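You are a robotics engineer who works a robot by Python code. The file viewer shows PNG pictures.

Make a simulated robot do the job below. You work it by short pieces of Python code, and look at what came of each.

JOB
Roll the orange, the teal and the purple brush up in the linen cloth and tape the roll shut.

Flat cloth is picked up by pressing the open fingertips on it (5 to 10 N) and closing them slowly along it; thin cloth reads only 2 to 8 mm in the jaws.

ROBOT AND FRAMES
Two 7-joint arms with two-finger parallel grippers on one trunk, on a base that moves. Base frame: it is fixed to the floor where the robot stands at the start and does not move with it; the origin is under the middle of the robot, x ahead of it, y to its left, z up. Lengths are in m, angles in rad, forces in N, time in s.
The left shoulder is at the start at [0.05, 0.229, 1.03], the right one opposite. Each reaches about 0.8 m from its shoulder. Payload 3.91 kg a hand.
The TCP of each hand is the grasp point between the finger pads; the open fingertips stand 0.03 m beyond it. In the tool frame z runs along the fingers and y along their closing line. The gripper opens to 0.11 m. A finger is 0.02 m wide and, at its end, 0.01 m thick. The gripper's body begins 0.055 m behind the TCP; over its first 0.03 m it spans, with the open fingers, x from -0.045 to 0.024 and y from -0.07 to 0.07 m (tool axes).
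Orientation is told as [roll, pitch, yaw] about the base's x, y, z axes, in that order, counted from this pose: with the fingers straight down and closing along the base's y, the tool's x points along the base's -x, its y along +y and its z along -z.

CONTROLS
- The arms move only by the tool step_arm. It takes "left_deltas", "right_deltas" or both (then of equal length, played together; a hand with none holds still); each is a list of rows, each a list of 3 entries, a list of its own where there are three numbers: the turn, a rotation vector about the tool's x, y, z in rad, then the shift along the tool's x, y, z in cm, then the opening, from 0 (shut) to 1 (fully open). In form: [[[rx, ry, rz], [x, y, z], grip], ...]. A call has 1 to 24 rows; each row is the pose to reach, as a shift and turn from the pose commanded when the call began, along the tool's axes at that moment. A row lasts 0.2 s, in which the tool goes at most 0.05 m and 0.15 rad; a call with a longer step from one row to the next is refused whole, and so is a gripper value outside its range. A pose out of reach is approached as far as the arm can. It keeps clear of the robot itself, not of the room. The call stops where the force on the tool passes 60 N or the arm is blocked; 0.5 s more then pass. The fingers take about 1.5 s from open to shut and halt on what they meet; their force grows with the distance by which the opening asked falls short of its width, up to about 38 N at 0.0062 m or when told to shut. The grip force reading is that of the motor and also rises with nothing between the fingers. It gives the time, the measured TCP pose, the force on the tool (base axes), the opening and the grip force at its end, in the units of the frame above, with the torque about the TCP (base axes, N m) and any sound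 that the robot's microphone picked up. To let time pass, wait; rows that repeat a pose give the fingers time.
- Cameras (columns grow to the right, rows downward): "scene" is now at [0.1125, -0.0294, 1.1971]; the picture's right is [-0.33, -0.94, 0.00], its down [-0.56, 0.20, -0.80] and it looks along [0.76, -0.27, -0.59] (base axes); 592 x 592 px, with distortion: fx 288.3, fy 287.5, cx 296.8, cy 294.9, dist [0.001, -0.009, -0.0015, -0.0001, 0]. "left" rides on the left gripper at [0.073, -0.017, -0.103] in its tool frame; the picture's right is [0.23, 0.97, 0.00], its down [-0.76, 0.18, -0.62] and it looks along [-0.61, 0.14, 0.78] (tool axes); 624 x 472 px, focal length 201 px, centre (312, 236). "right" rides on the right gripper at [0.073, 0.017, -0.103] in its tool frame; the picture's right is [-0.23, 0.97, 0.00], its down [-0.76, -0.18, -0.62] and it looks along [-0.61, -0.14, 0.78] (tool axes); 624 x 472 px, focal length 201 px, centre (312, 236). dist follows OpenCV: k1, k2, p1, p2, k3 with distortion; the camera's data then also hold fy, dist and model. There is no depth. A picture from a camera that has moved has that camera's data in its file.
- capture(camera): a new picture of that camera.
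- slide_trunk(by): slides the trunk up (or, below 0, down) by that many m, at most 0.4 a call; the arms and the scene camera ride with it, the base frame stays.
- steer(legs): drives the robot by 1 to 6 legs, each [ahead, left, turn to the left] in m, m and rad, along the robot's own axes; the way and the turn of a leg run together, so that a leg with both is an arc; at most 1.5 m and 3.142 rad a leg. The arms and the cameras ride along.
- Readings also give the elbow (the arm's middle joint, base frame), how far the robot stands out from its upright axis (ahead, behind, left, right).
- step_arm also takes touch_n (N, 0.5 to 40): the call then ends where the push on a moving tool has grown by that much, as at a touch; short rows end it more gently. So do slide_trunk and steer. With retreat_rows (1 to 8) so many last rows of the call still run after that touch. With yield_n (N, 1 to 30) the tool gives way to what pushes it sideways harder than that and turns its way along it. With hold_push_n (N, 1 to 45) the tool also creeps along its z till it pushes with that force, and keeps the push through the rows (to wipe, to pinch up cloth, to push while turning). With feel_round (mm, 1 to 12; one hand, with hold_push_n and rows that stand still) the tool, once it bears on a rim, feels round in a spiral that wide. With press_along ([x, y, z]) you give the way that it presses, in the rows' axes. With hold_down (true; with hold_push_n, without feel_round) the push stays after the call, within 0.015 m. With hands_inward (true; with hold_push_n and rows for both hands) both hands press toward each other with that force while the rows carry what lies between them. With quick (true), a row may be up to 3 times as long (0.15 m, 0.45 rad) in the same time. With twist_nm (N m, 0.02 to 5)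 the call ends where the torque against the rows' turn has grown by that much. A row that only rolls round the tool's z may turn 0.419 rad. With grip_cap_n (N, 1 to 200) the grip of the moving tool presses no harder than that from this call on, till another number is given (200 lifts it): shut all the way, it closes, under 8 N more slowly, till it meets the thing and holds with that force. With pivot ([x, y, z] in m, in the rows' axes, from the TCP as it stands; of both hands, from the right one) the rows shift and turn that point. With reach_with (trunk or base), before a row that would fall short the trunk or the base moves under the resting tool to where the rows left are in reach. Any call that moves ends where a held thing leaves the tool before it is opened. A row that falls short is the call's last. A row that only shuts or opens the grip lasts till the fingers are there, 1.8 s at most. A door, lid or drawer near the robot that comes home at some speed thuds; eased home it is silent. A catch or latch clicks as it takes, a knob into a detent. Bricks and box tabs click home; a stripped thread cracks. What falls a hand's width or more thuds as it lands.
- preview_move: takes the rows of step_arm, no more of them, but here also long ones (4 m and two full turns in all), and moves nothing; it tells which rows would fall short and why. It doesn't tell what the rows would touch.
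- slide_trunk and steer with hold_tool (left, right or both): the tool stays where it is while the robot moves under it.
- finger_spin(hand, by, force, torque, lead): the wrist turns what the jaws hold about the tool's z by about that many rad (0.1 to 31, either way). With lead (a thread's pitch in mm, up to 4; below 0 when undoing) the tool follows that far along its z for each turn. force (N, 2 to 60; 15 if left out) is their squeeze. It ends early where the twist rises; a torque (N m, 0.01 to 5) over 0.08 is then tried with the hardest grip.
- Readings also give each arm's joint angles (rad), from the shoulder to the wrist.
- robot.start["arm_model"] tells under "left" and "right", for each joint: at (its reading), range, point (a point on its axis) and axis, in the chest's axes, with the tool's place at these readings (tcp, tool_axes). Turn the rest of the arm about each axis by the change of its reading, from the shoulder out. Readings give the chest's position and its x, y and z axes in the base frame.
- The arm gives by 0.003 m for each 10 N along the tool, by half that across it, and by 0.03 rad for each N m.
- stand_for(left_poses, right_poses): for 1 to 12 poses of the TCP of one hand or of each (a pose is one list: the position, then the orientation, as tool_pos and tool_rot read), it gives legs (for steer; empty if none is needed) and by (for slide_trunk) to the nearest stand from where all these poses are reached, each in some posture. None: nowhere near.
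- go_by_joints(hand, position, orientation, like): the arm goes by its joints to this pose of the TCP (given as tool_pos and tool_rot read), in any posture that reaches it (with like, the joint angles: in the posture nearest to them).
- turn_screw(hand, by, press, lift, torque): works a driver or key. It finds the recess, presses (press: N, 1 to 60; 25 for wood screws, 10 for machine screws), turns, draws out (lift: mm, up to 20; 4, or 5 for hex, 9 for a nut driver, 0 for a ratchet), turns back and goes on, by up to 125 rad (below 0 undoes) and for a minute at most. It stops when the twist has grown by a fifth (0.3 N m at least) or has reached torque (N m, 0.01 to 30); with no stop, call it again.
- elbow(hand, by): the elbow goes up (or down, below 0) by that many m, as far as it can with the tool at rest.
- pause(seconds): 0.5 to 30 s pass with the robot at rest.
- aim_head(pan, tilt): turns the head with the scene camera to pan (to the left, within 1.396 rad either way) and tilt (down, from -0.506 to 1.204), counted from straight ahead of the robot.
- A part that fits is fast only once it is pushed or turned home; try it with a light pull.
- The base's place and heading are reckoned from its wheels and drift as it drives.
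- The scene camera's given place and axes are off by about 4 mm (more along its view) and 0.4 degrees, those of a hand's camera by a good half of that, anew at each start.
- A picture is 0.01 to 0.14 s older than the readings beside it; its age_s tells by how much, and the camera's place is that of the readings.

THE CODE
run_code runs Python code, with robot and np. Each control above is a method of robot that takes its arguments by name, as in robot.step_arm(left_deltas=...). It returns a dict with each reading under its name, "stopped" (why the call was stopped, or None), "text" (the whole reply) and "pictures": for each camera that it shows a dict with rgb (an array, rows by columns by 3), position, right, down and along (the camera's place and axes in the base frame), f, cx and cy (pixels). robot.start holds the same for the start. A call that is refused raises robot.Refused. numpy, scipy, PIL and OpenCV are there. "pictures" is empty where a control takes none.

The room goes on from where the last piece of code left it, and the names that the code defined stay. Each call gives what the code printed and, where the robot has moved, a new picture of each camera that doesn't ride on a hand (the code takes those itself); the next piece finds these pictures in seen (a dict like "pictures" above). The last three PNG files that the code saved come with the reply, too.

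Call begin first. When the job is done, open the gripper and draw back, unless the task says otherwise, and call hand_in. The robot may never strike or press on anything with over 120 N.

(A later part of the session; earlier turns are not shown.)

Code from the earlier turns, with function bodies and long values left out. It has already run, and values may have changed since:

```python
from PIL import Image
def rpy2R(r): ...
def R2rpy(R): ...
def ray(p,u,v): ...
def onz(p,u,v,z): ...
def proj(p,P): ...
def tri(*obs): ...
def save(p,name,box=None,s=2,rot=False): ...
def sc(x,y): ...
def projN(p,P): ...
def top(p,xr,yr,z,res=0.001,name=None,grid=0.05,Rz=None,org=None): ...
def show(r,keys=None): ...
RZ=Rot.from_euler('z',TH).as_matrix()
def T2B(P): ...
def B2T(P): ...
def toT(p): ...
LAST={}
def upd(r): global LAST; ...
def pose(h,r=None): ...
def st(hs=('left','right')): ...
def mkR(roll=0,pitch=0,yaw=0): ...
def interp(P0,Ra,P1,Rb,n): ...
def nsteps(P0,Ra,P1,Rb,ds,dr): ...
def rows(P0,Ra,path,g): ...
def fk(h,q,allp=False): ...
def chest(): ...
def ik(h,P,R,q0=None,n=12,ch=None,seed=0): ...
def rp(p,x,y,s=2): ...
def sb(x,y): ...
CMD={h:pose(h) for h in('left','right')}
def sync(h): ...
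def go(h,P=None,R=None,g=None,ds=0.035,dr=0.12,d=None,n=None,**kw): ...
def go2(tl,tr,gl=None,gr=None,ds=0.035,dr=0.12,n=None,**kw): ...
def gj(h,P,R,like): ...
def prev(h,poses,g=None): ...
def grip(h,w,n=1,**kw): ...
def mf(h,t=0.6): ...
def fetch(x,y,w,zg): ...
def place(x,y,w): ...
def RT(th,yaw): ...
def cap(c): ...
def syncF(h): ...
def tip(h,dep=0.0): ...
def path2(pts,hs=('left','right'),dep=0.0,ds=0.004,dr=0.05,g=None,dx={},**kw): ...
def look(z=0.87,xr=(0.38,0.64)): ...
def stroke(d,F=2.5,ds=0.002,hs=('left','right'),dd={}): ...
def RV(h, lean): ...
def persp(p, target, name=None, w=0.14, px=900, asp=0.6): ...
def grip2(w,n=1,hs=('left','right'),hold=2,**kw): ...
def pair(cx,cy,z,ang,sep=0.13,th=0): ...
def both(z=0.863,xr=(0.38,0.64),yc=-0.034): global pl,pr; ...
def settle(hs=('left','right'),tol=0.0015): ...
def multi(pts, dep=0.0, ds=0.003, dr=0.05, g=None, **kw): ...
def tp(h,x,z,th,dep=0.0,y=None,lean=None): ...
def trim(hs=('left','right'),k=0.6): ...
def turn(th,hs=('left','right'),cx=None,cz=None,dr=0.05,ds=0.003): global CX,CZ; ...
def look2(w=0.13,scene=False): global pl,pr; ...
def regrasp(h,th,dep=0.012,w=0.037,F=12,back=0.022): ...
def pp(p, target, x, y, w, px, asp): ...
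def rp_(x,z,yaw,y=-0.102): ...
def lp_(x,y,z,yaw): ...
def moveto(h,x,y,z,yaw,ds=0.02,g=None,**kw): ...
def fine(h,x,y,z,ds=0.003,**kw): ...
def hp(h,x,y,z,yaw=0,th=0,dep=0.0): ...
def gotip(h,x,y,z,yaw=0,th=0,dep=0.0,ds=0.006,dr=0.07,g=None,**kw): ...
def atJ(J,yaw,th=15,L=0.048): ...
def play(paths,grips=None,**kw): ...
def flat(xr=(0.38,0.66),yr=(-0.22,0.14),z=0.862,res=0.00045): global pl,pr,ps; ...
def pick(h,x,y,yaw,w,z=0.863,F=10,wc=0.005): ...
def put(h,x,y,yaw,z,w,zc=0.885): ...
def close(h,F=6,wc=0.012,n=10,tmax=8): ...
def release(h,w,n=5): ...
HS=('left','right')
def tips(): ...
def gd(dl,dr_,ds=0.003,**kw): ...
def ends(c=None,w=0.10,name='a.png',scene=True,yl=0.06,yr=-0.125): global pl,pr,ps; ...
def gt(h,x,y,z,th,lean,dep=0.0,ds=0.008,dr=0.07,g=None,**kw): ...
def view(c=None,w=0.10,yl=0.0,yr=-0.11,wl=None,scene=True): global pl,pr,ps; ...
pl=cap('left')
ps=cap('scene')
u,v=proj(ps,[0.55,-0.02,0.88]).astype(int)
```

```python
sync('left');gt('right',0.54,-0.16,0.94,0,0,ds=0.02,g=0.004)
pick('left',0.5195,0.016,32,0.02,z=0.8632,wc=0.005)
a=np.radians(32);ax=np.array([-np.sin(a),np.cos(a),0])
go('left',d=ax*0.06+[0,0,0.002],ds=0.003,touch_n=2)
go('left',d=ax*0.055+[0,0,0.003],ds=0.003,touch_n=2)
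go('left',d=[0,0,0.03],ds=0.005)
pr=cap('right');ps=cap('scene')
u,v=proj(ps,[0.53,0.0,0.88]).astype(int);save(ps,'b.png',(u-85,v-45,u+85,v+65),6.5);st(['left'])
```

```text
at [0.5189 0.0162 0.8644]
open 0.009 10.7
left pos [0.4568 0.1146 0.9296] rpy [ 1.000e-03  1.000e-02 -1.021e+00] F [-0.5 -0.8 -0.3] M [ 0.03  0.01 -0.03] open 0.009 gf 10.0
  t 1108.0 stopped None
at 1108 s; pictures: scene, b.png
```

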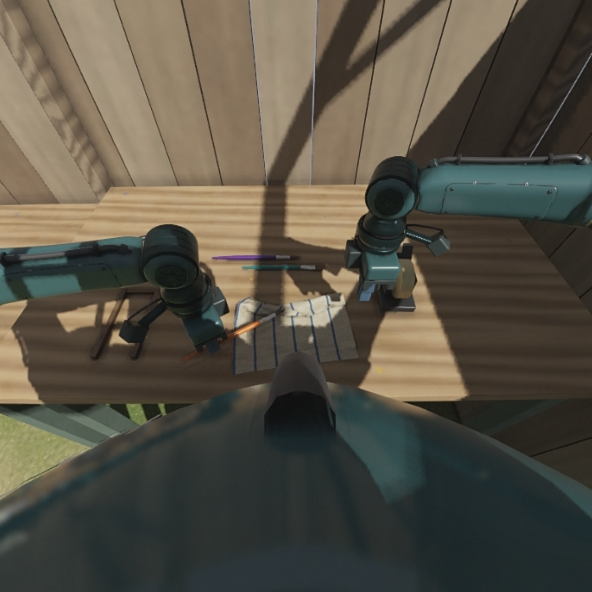

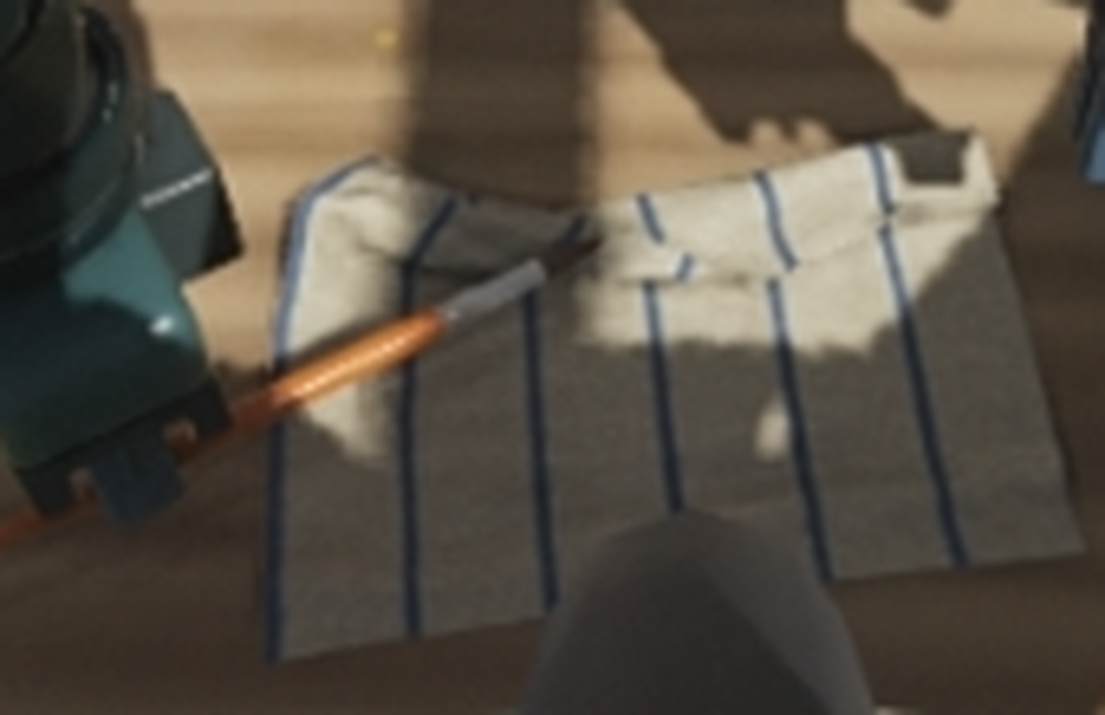

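```python
moveto('left',0.60,0.16,0.91,10,ds=0.015)
moveto('left',0.683,0.27,0.90,0,ds=0.015)
put('left',0.683,0.27,0,0.863,0.018,zc=0.885)
sync('left');sync('right')
YY={'left':0.005,'right':-0.115}
gt('left',0.52,0.02,0.91,0,8,ds=0.025,g=0.004);gt('right',0.535,-0.085,0.91,0,8,ds=0.02,g=0.004);settle()
gt('left',0.52,0.02,0.87,0,8,ds=0.008);gt('right',0.535,-0.085,0.87,0,8,ds=0.008)
gd(*[[0,0,0.8645-tip(h)[2]] for h in HS],ds=0.002);print(tips())
gd([0.105,0.005,0],[0.105,0.005,0],ds=0.003);print(tips())
gd([0,0,0.05],[0,0,0.05],ds=0.01)
gt('left',0.55,0.08,0.94,0,0,ds=0.025,g=0.1);gt('right',0.55,-0.14,0.94,0,0,ds=0.02,g=0.1);settle()
flat(xr=(0.40,0.74),yr=(-0.18,0.12),z=0.862,res=0.0004)
```

```text
STOP: stopped in row 7 (left hand): the force on the tool changed by as much as was asked; the c
put [0.6832 0.27   0.8631]
{'left': array([0.5204, 0.0224, 0.8641]), 'right': array([ 0.5344, -0.0865,  0.8649])}
{'left': array([0.6255, 0.0272, 0.8646]), 'right': array([ 0.6408, -0.08  ,  0.8626])}
at 1143 s; pictures: scene, a.png, b.png
```

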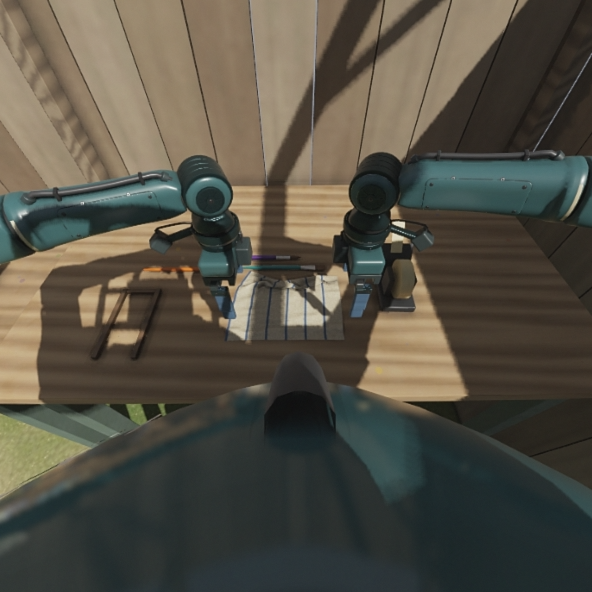

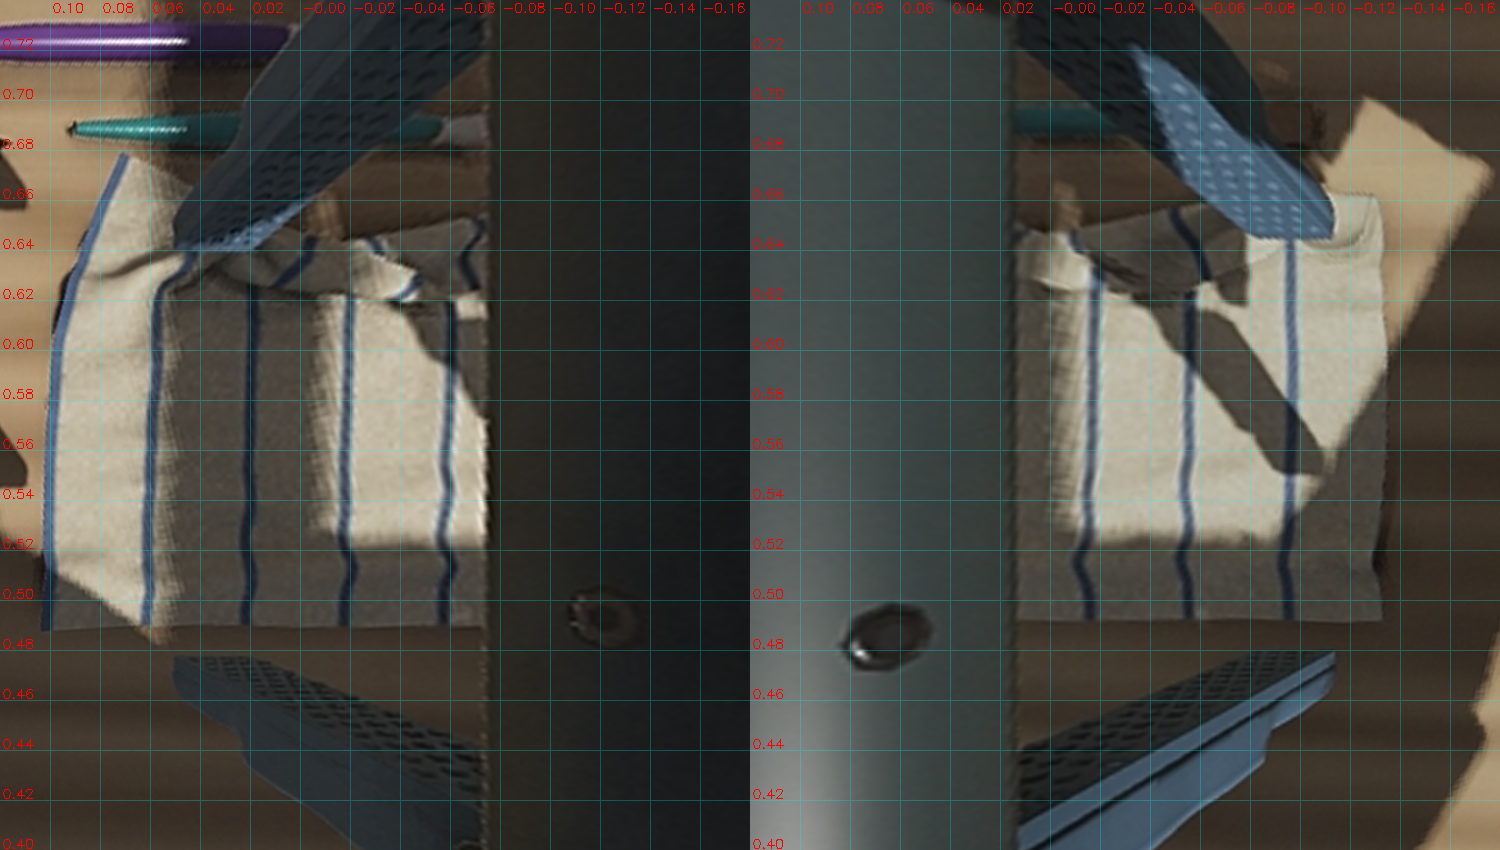

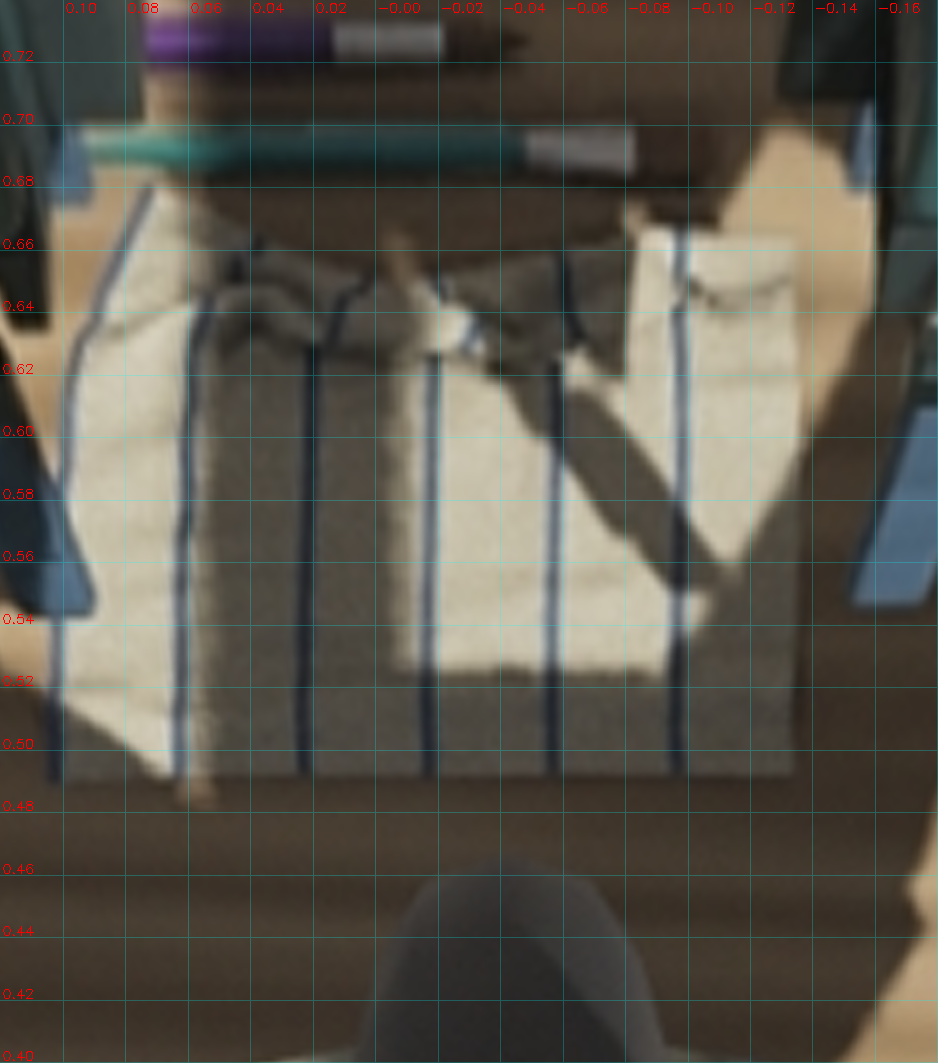

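```python
sync('left');sync('right')
def press2(cx,cy,ang=0,sep=0.15,g=0.03,F=2.5):
    go2(*pair(cx,cy,0.895,ang,sep),gl=g/0.11,gr=g/0.11,ds=0.02,grip_cap_n=200);settle();trim(k=0.7)
    go2(*pair(cx,cy,0.867,ang,sep),ds=0.006)
    play({h:[CMD[h]]*10 for h in HS},hold_push_n=F)
    for h in HS: syncF(h)
def slide2(cx,cy,ang=0,sep=0.15,F=2.5):
    T=pair(cx,cy,0.86,ang,sep)
    for h,t in zip(HS,T): t[0][2]=CMD[h][0][2]
    n=max(nsteps(*CMD[h],*t,0.003,0.02) for h,t in zip(HS,T));P={h:interp(*CMD[h],*t,n) for h,t in zip(HS,T)}
    for i in range(0,n,24):
        play({h:[(np.r_[p[:2],CMD[h][0][2]],r) for p,r in P[h][i:i+24]] for h in HS},hold_push_n=F)
        for h in HS: syncF(h)
def up2(dz=0.035):
    gd([0,0,dz],[0,0,dz],ds=0.008);sync('left');sync('right')
press2(0.525,-0.015,g=0.04);slide2(0.443,-0.035);up2()
def iron(y,x0,x1,xa=0.435,F=2.5,hi='right',ha='left'):
    s=1 if ha=='left' else -1
    gt(hi,x0+0.02,y-s*0.015,0.905,12,8,ds=0.02,g=0.003)
    gt(ha,xa,y+s*0.015,0.89,-35,8,ds=0.02,g=0.003);settle()
    gt(ha,xa,y+s*0.015,0.873,-35,8,ds=0.005)
    go(ha,d=[0,0,-0.010],ds=0.002,touch_n=5)
    gt(hi,x0,y,0.88,0,0,ds=0.008)
    go(hi,d=[0,0,-0.019],ds=0.002,touch_n=1.5)
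    stroke(x1-x0,F=F,ds=0.0025,hs=(hi,))
    print(tip(hi),(RZ.T@LAST[ha+'_force']).round(1))
    go(hi,d=[0,0,0.04],ds=0.01);sync(hi);go(ha,d=[0,0,0.03],ds=0.01);sync(ha)
iron(-0.045,0.553,0.63)
ps=cap('scene');top(ps,(0.40,0.70),(-0.18,0.12),0.862,res=0.00035,grid=0.02,name='b.png')
pr=cap('right');save(pr,'right.png',s=1.7,rot=True)
```

```text
STOP: stopped in row 5 (left hand): the force on the tool changed by as much as was asked; the c
STOP: stopped in row 10 (right hand): the force on the tool changed by as much as was asked; the
[ 0.6291 -0.0434  0.862 ] [-0.3 -0.3 -0.3]
at 1177 s; pictures: scene, b.png, right.png
```

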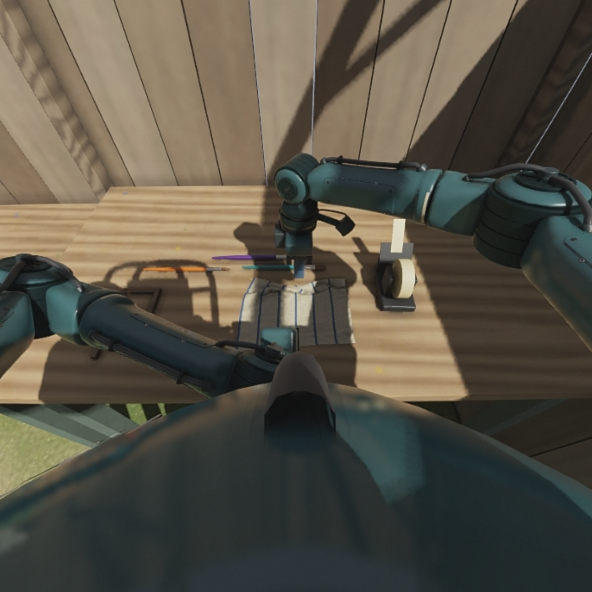

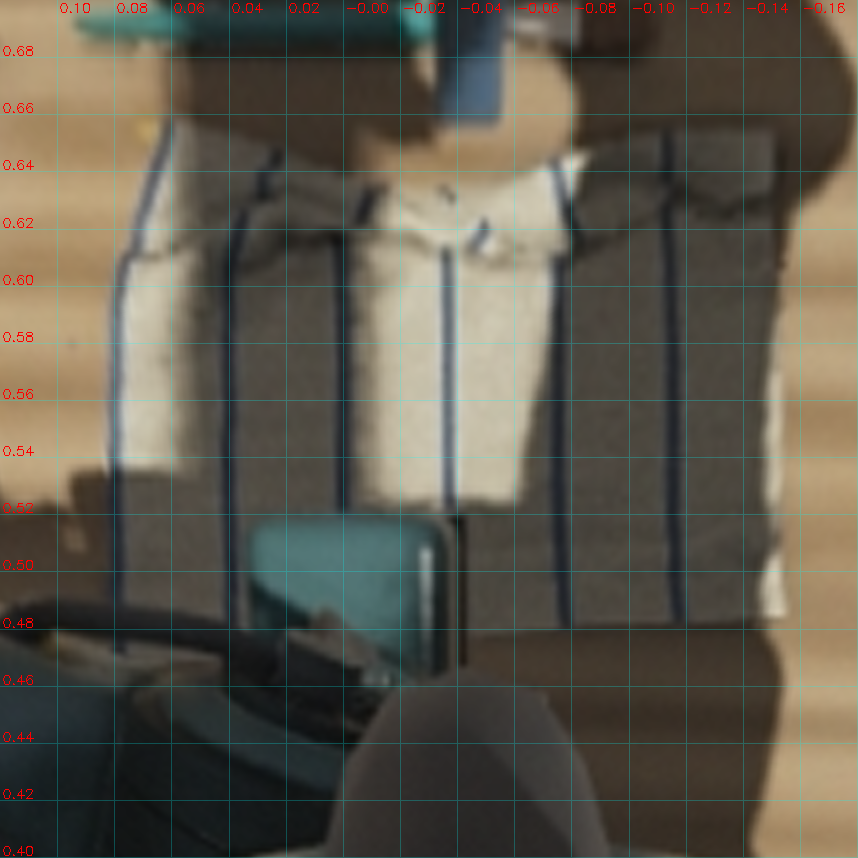

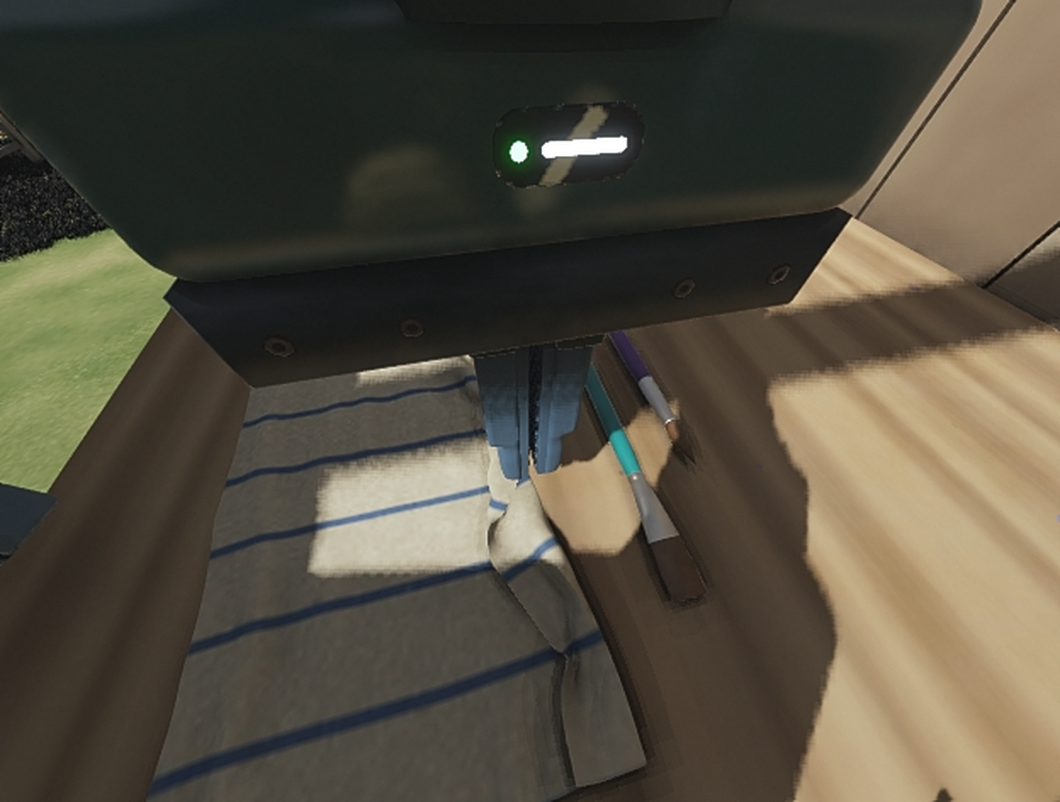

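```python
gt('left',0.47,0.06,0.92,0,0,ds=0.02);gt('right',0.53,-0.11,0.92,0,0,ds=0.02)
press2(0.51,-0.035,g=0.04);slide2(0.443,-0.035);up2()
def anchor(ha,x,y,th=-30,F=8):
    gt(ha,x,y,0.89,th,5,ds=0.02,g=0.003);settle([ha])
    gt(ha,x,y,0.872,th,5,ds=0.005)
    for k in range(16):
        go(ha,d=[0,0,-0.0015 if k<3 else -0.0008],ds=0.002)
        f=RZ.T@LAST[ha+'_force']
        if f[2]>F: break
    print('anchor',tip(ha),f.round(1))
def iron(hi,y,x0,x1,F=2.0):
    gt(hi,x0,y,0.88,0,0,ds=0.012,g=0.003)
    go(hi,d=[0,0,-0.019],ds=0.002,touch_n=1.5)
    stroke(x1-x0,F=F,ds=0.0025,hs=(hi,))
    print(tip(hi),[(RZ.T@LAST[h+'_force']).round(1) for h in HS])
    go(hi,d=[0,0,0.03],ds=0.01);sync(hi)
gt('right',0.58,-0.07,0.91,5,5,ds=0.02,g=0.003)
anchor('left',0.435,-0.025)
iron('right',-0.04,0.555,0.59)
ps=cap('scene');top(ps,(0.40,0.70),(-0.18,0.12),0.862,res=0.00035,grid=0.02,name='b.png')
pr=cap('right');save(pr,'right.png',s=1.7,rot=True)
```

```text
anchor [ 0.4334 -0.0253  0.8667] [-0.6  1.8  8.8]
[ 0.5902 -0.0388  0.8611] [array([0.5, 1. , 6.9]), array([-0.5, -0.8,  1.5])]
at 1208 s; pictures: scene, b.png, right.png
```

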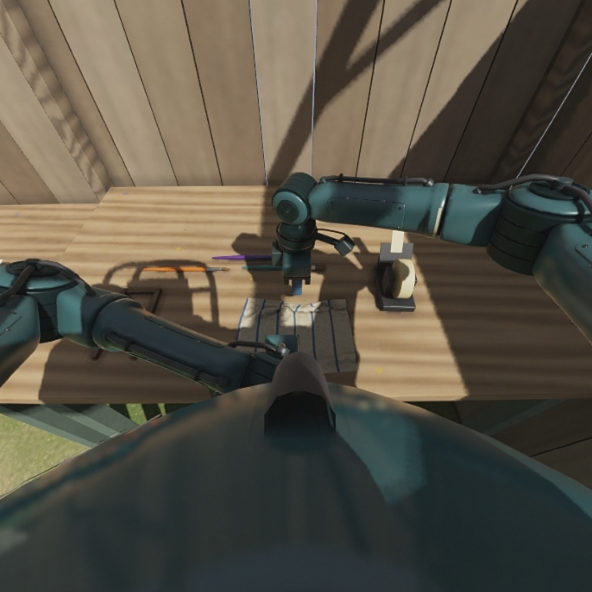

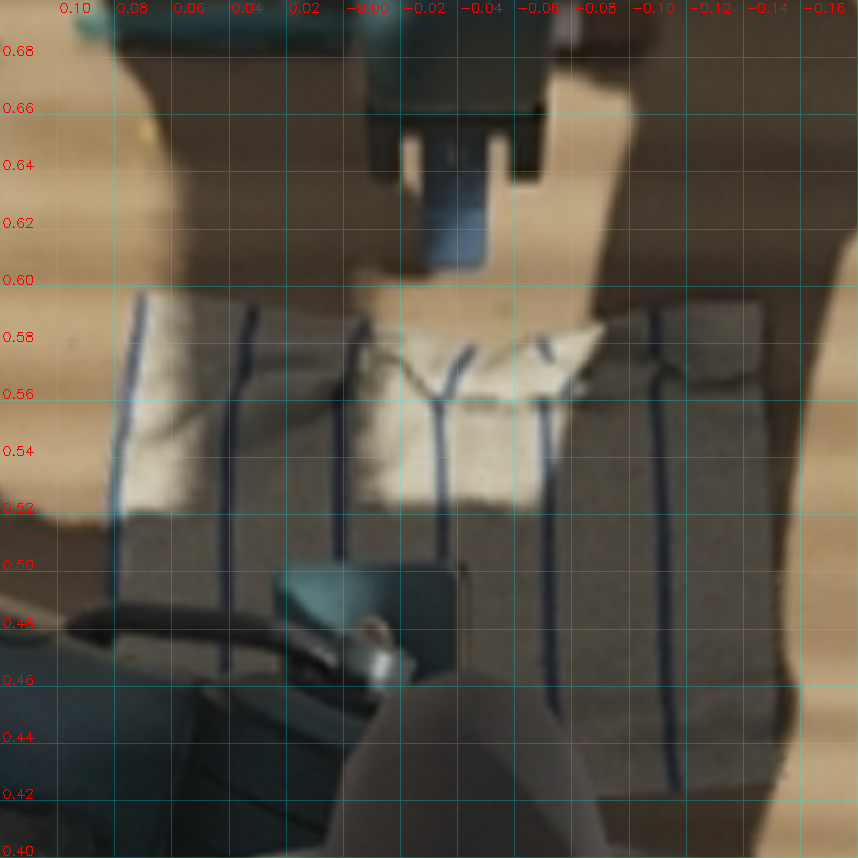

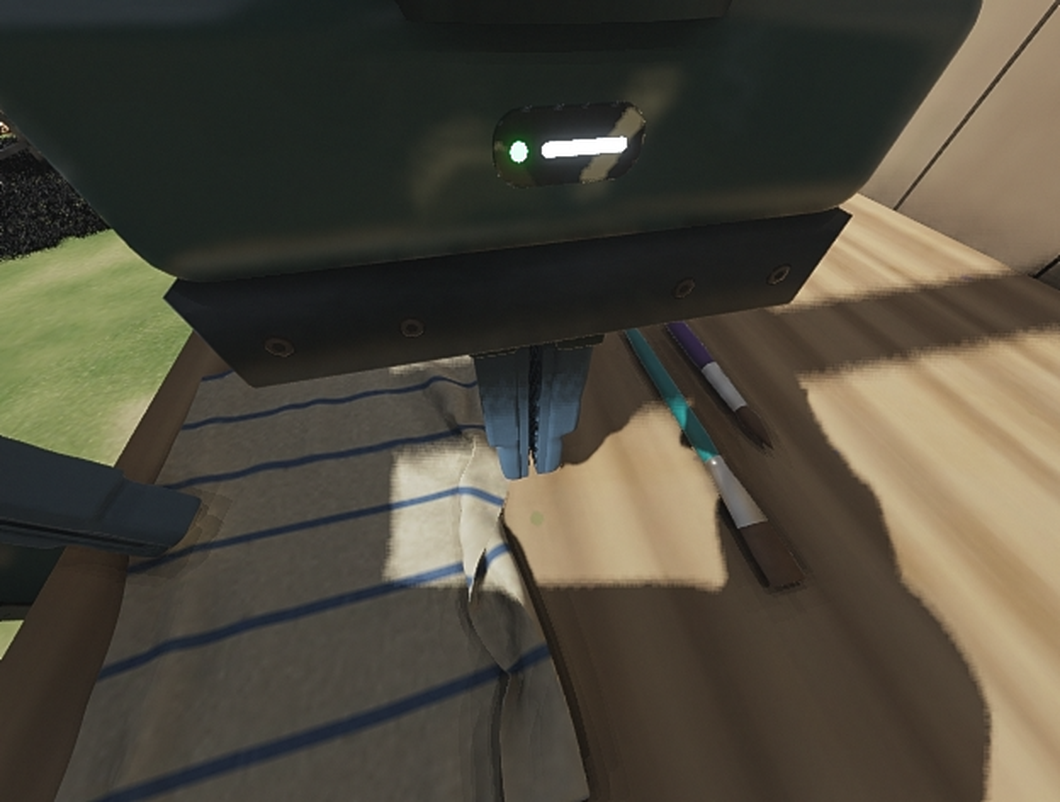

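```python
iron('right',-0.04,0.545,0.635,F=1.5)
ps=cap('scene');a=top(ps,(0.50,0.68),(-0.18,0.12),0.862,res=0.00035,grid=0.02)
iron('right',-0.075,0.54,0.635,F=1.5)
ps=cap('scene');b=top(ps,(0.50,0.68),(-0.18,0.12),0.862,res=0.00035,grid=0.02)
Image.fromarray(np.vstack([a,b])).save('b.png')
pr=cap('right');save(pr,'right.png',s=1.7,rot=True)
```

```text
STOP: stopped in row 10 (right hand): the force on the tool changed by as much as was asked; the
[ 0.6357 -0.0417  0.8613] [array([ 0.3, -0.6, -0.7]), array([-0.4, -0.9,  2.1])]
STOP: stopped in row 10 (right hand): the force on the tool changed by as much as was asked; the
[ 0.6347 -0.0744  0.8603] [array([-0.1,  0.2, -0.4]), array([-1.2,  0.4,  1.9])]
at 1236 s; pictures: scene, b.png, right.png
```

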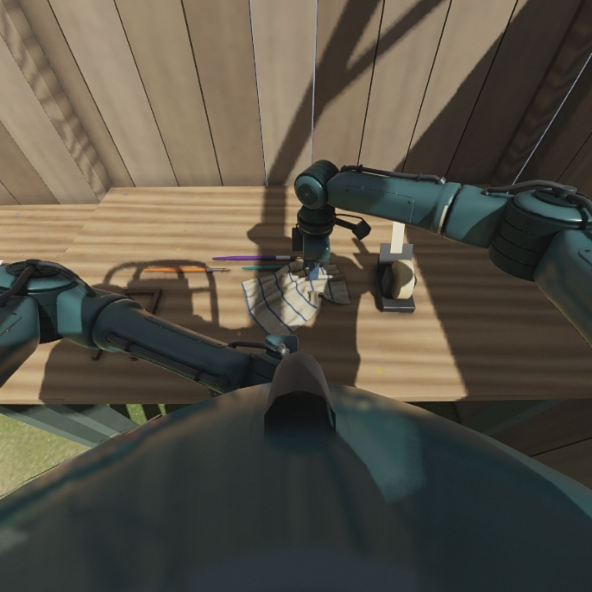

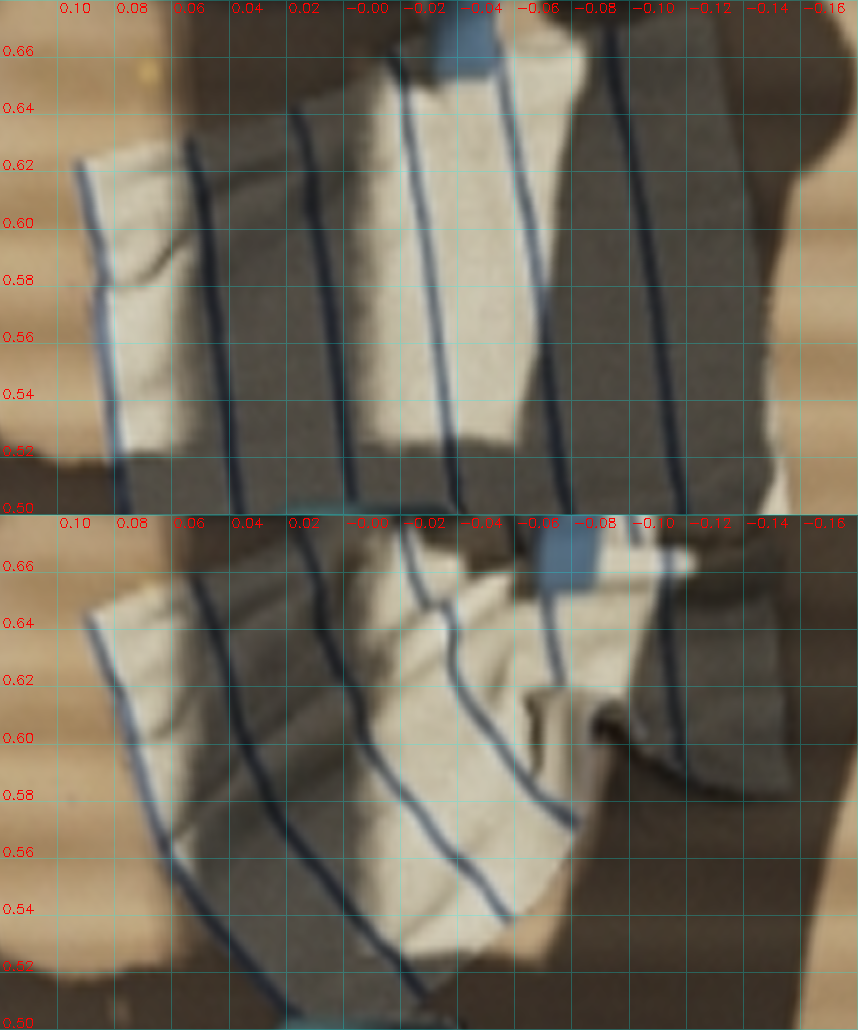

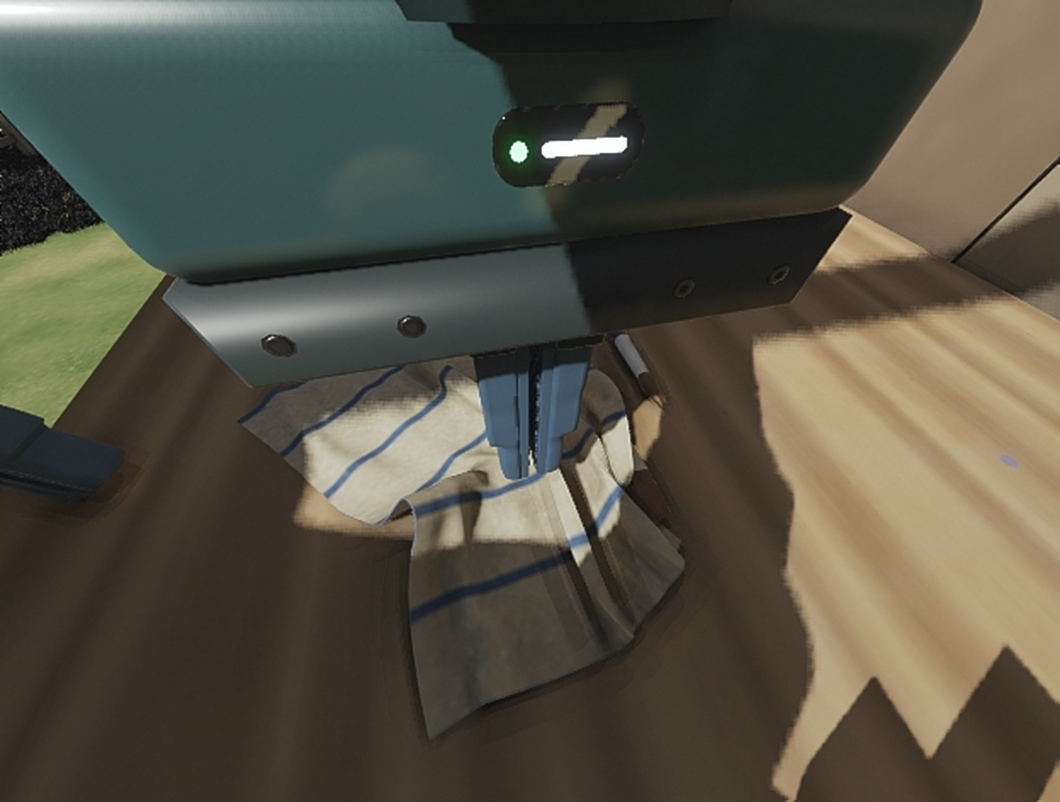

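```python
go('left',d=[0,0,0.04],ds=0.01);sync('left');sync('right')
gt('left',0.56,0.09,0.95,0,0,ds=0.025,g=0.1);gt('right',0.60,-0.14,0.95,0,0,ds=0.02,g=0.1);settle()
flat(xr=(0.46,0.76),yr=(-0.18,0.12),z=0.863,res=0.0004)
```

```text
at 1241 s; pictures: scene, a.png, b.png
```

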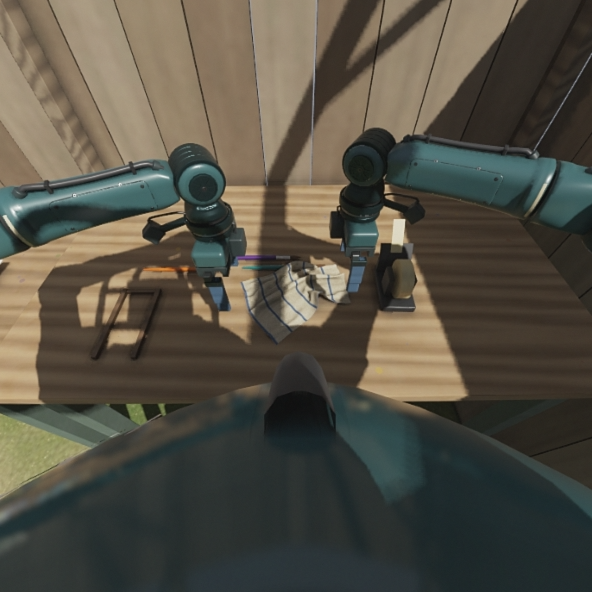

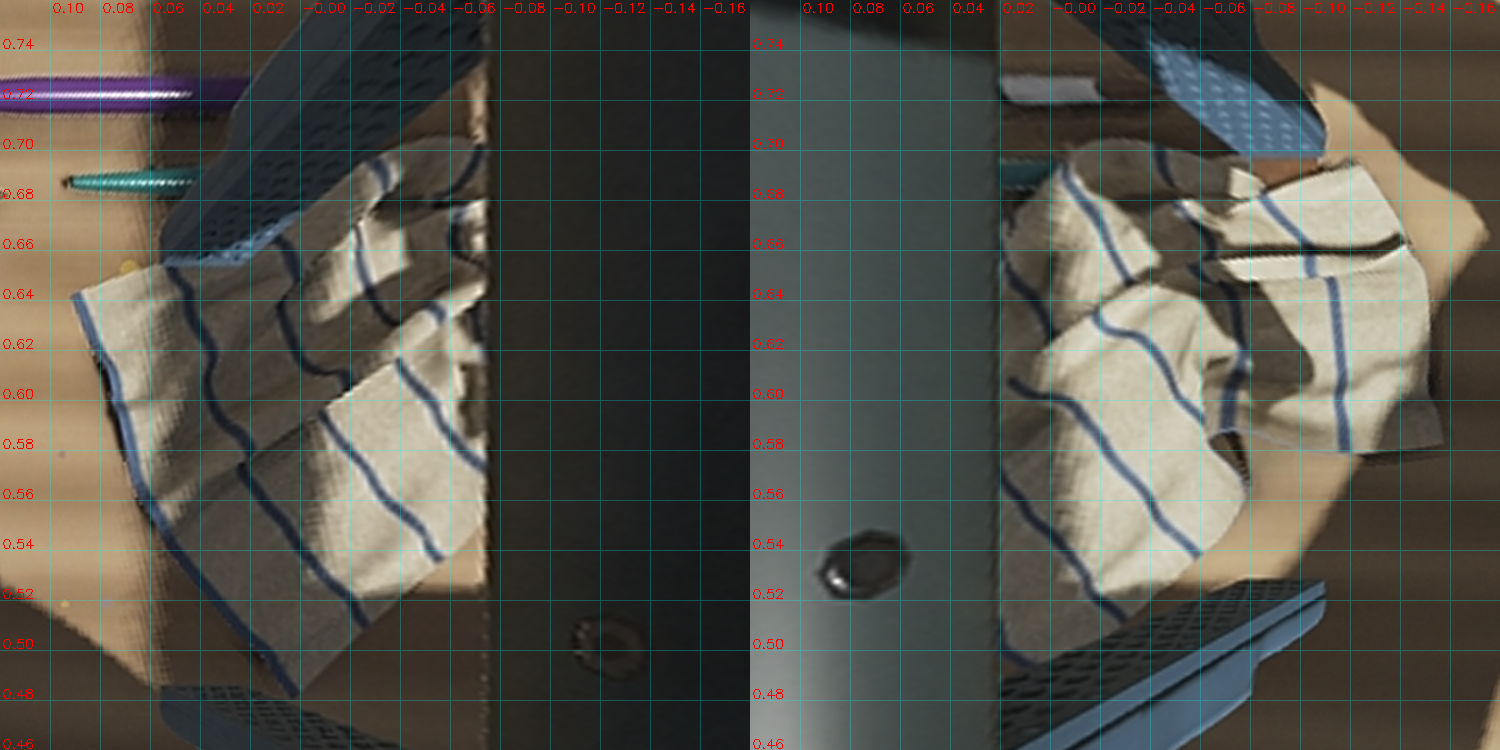

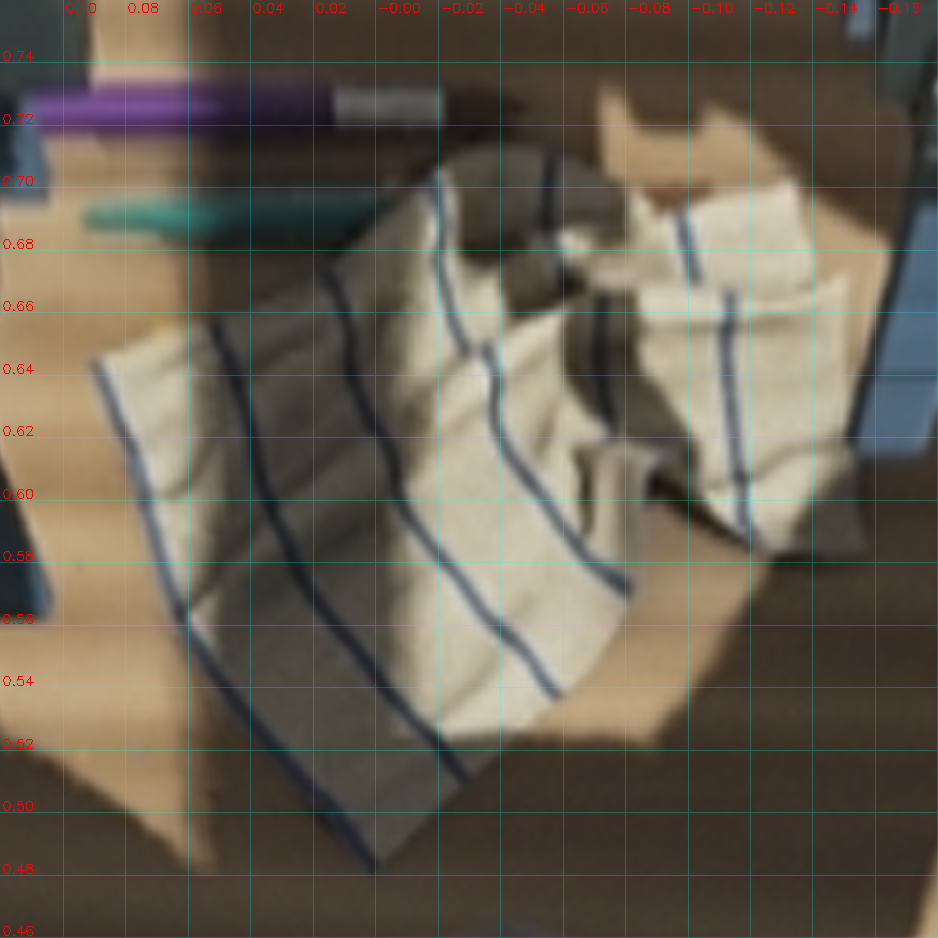

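```python
sync('left');sync('right')
moveto('left',0.512,-0.002,0.90,40,g=0.026,grip_cap_n=200);moveto('right',0.602,-0.134,0.90,3,g=0.026);settle();trim(k=0.7)
gd(*[[0,0,0.868-tip(h)[2]] for h in HS],ds=0.005)
play({h:[CMD[h]]*10 for h in HS},hold_push_n=6)
for h in HS: syncF(h)
grip2(0.0,n=12,hold=3,hold_push_n=6,grip_cap_n=20);settle()
for h in HS: syncF(h)
st()
gd([0,0,0.012],[0,0,0.012],ds=0.003);sync('left');sync('right')
go2(lp_(0.47,0.045,0.885,10),rp_(0.49,0.885,0,-0.13),ds=0.006,dr=0.05)
go2(lp_(0.45,0.058,0.90,0),rp_(0.45,0.90,0,-0.128),ds=0.005,dr=0.05)
st()
ps=cap('scene');u,v=proj(ps,[0.55,-0.03,0.88]).astype(int);save(ps,'b.png',(u-90,v-55,u+90,v+75),6)
```

```text
left pos [ 5.115e-01 -8.000e-04  8.902e-01] rpy [ 0.001 -0.007 -0.877] F [ 0.4 -0.7  5.8] M [-0.01  0.05 -0.02] open 0.002 gf 20.1
right pos [ 0.6012 -0.132   0.8902] rpy [-1.000e-03 -2.000e-03  1.628e+00] F [-0.7 -0.   8.1] M [-0.02  0.06  0.  ] open 0.0017 gf 19.6
  t 1255.6 stopped None
left pos [0.45   0.0556 0.9299] rpy [-2.000e-03  1.000e-03 -1.564e+00] F [ 0.5 -0.7  0.1] M [0.02 0.02 0.04] open 0.002 gf 19.4
right pos [ 0.4522 -0.1266  0.931 ] rpy [ 0.004 -0.003  1.568] F [ 0.3  0.1 -0.3] M [-0.    0.06 -0.01] open 0.0017 gf 19.6
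  t 1263.6 stopped None
at 1264 s; pictures: scene, b.png
```

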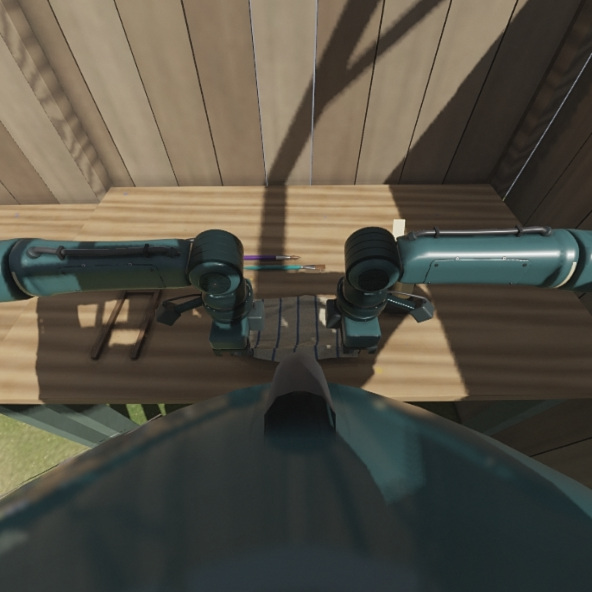

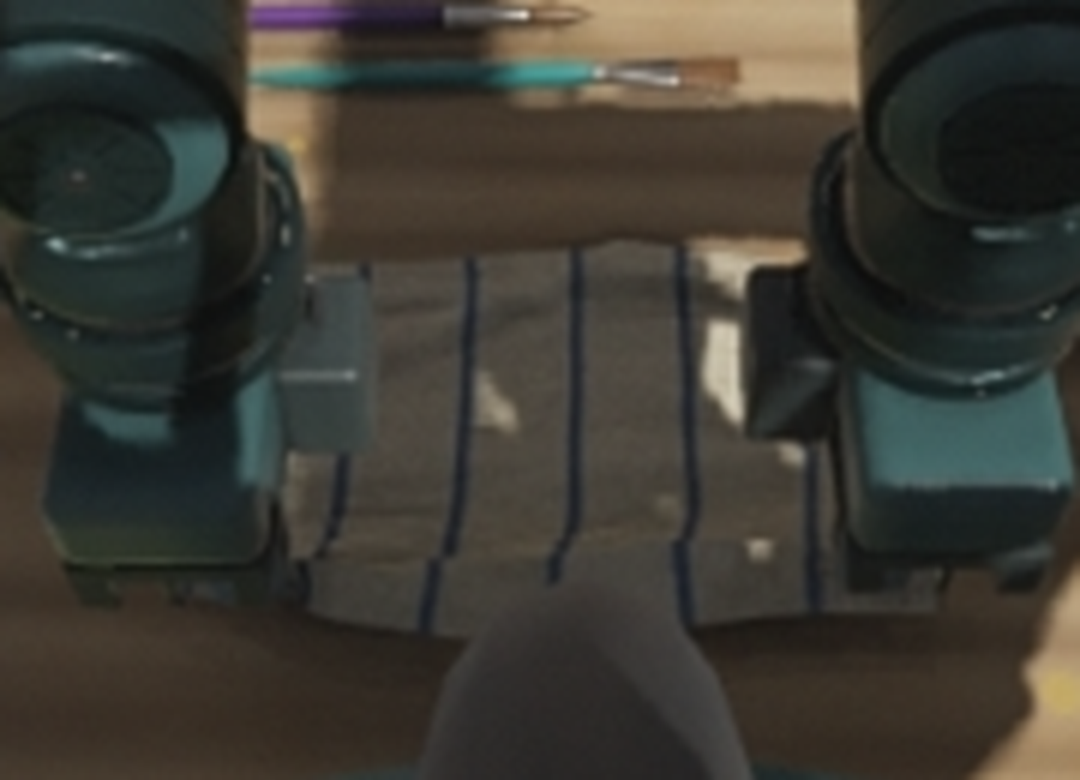

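```python
go2(lp_(0.444,0.060,0.868,0),rp_(0.444,0.868,0,-0.131),ds=0.004)
print([(RZ.T@LAST[h+'_force']).round(1) for h in HS])
play({h:[CMD[h]]*10 for h in HS},hold_push_n=2.5)
for h in HS: syncF(h)
grip2(0.036,n=12,hold_push_n=2.5,grip_cap_n=200);settle()
for h in HS: syncF(h)
up2(0.05)
gt('left',0.52,0.09,0.94,0,0,ds=0.025,g=0.1);gt('right',0.52,-0.15,0.94,0,0,ds=0.02,g=0.1);settle()
flat(xr=(0.40,0.66),yr=(-0.18,0.12),z=0.862,res=0.0004)
```

```text
[array([0.2, 0.5, 0.2]), array([-0. , -0.3,  0.1])]
at 1278 s; pictures: scene, a.png, b.png
```

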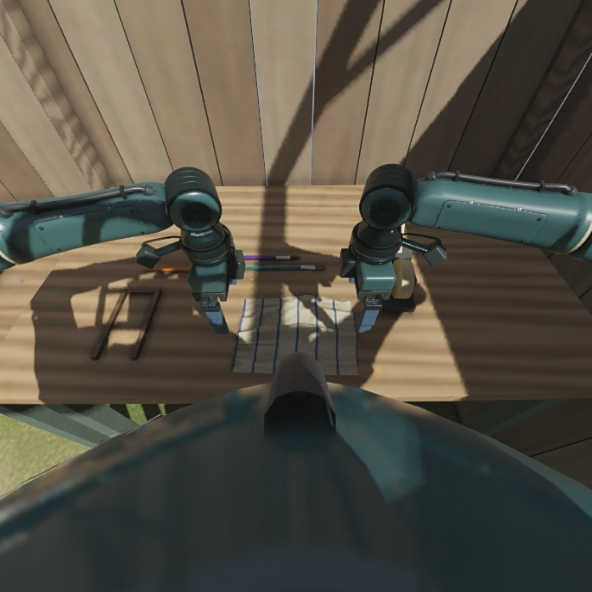

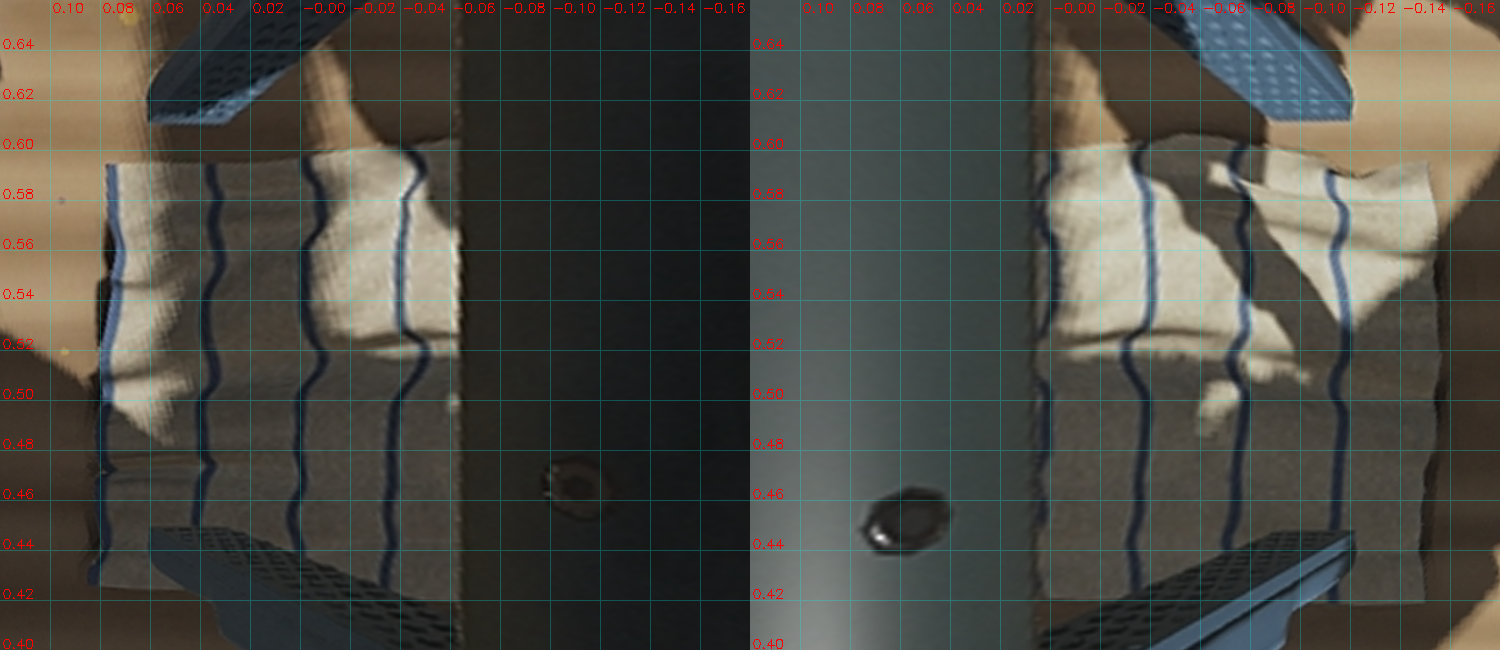

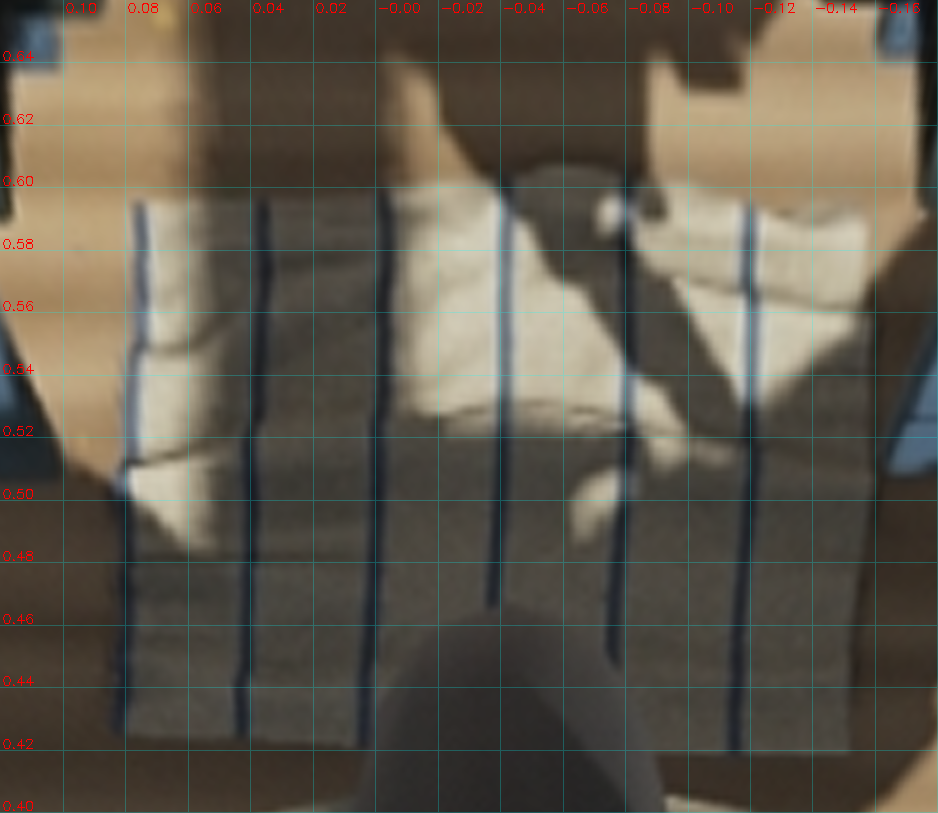

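```python
def spread(cx,w0,w1,sep=0.15,F=3.0,cy=-0.036):
    press2(cx,cy,g=w0,sep=sep,F=F)
    grip2(w1,n=12,hold=8,hold_push_n=F)
    for h in HS: syncF(h)
    up2(0.025)
spread(0.551,0.066,0.106)
spread(0.487,0.082,0.108)
spread(0.562,0.075,0.106,sep=0.13)
up2(0.03)
gt('left',0.52,0.09,0.94,0,0,ds=0.025,g=0.1);gt('right',0.52,-0.15,0.94,0,0,ds=0.02,g=0.1);settle()
flat(xr=(0.39,0.65),yr=(-0.18,0.12),z=0.862,res=0.0004)
```

```text
at 1332 s; pictures: scene, a.png, b.png
```

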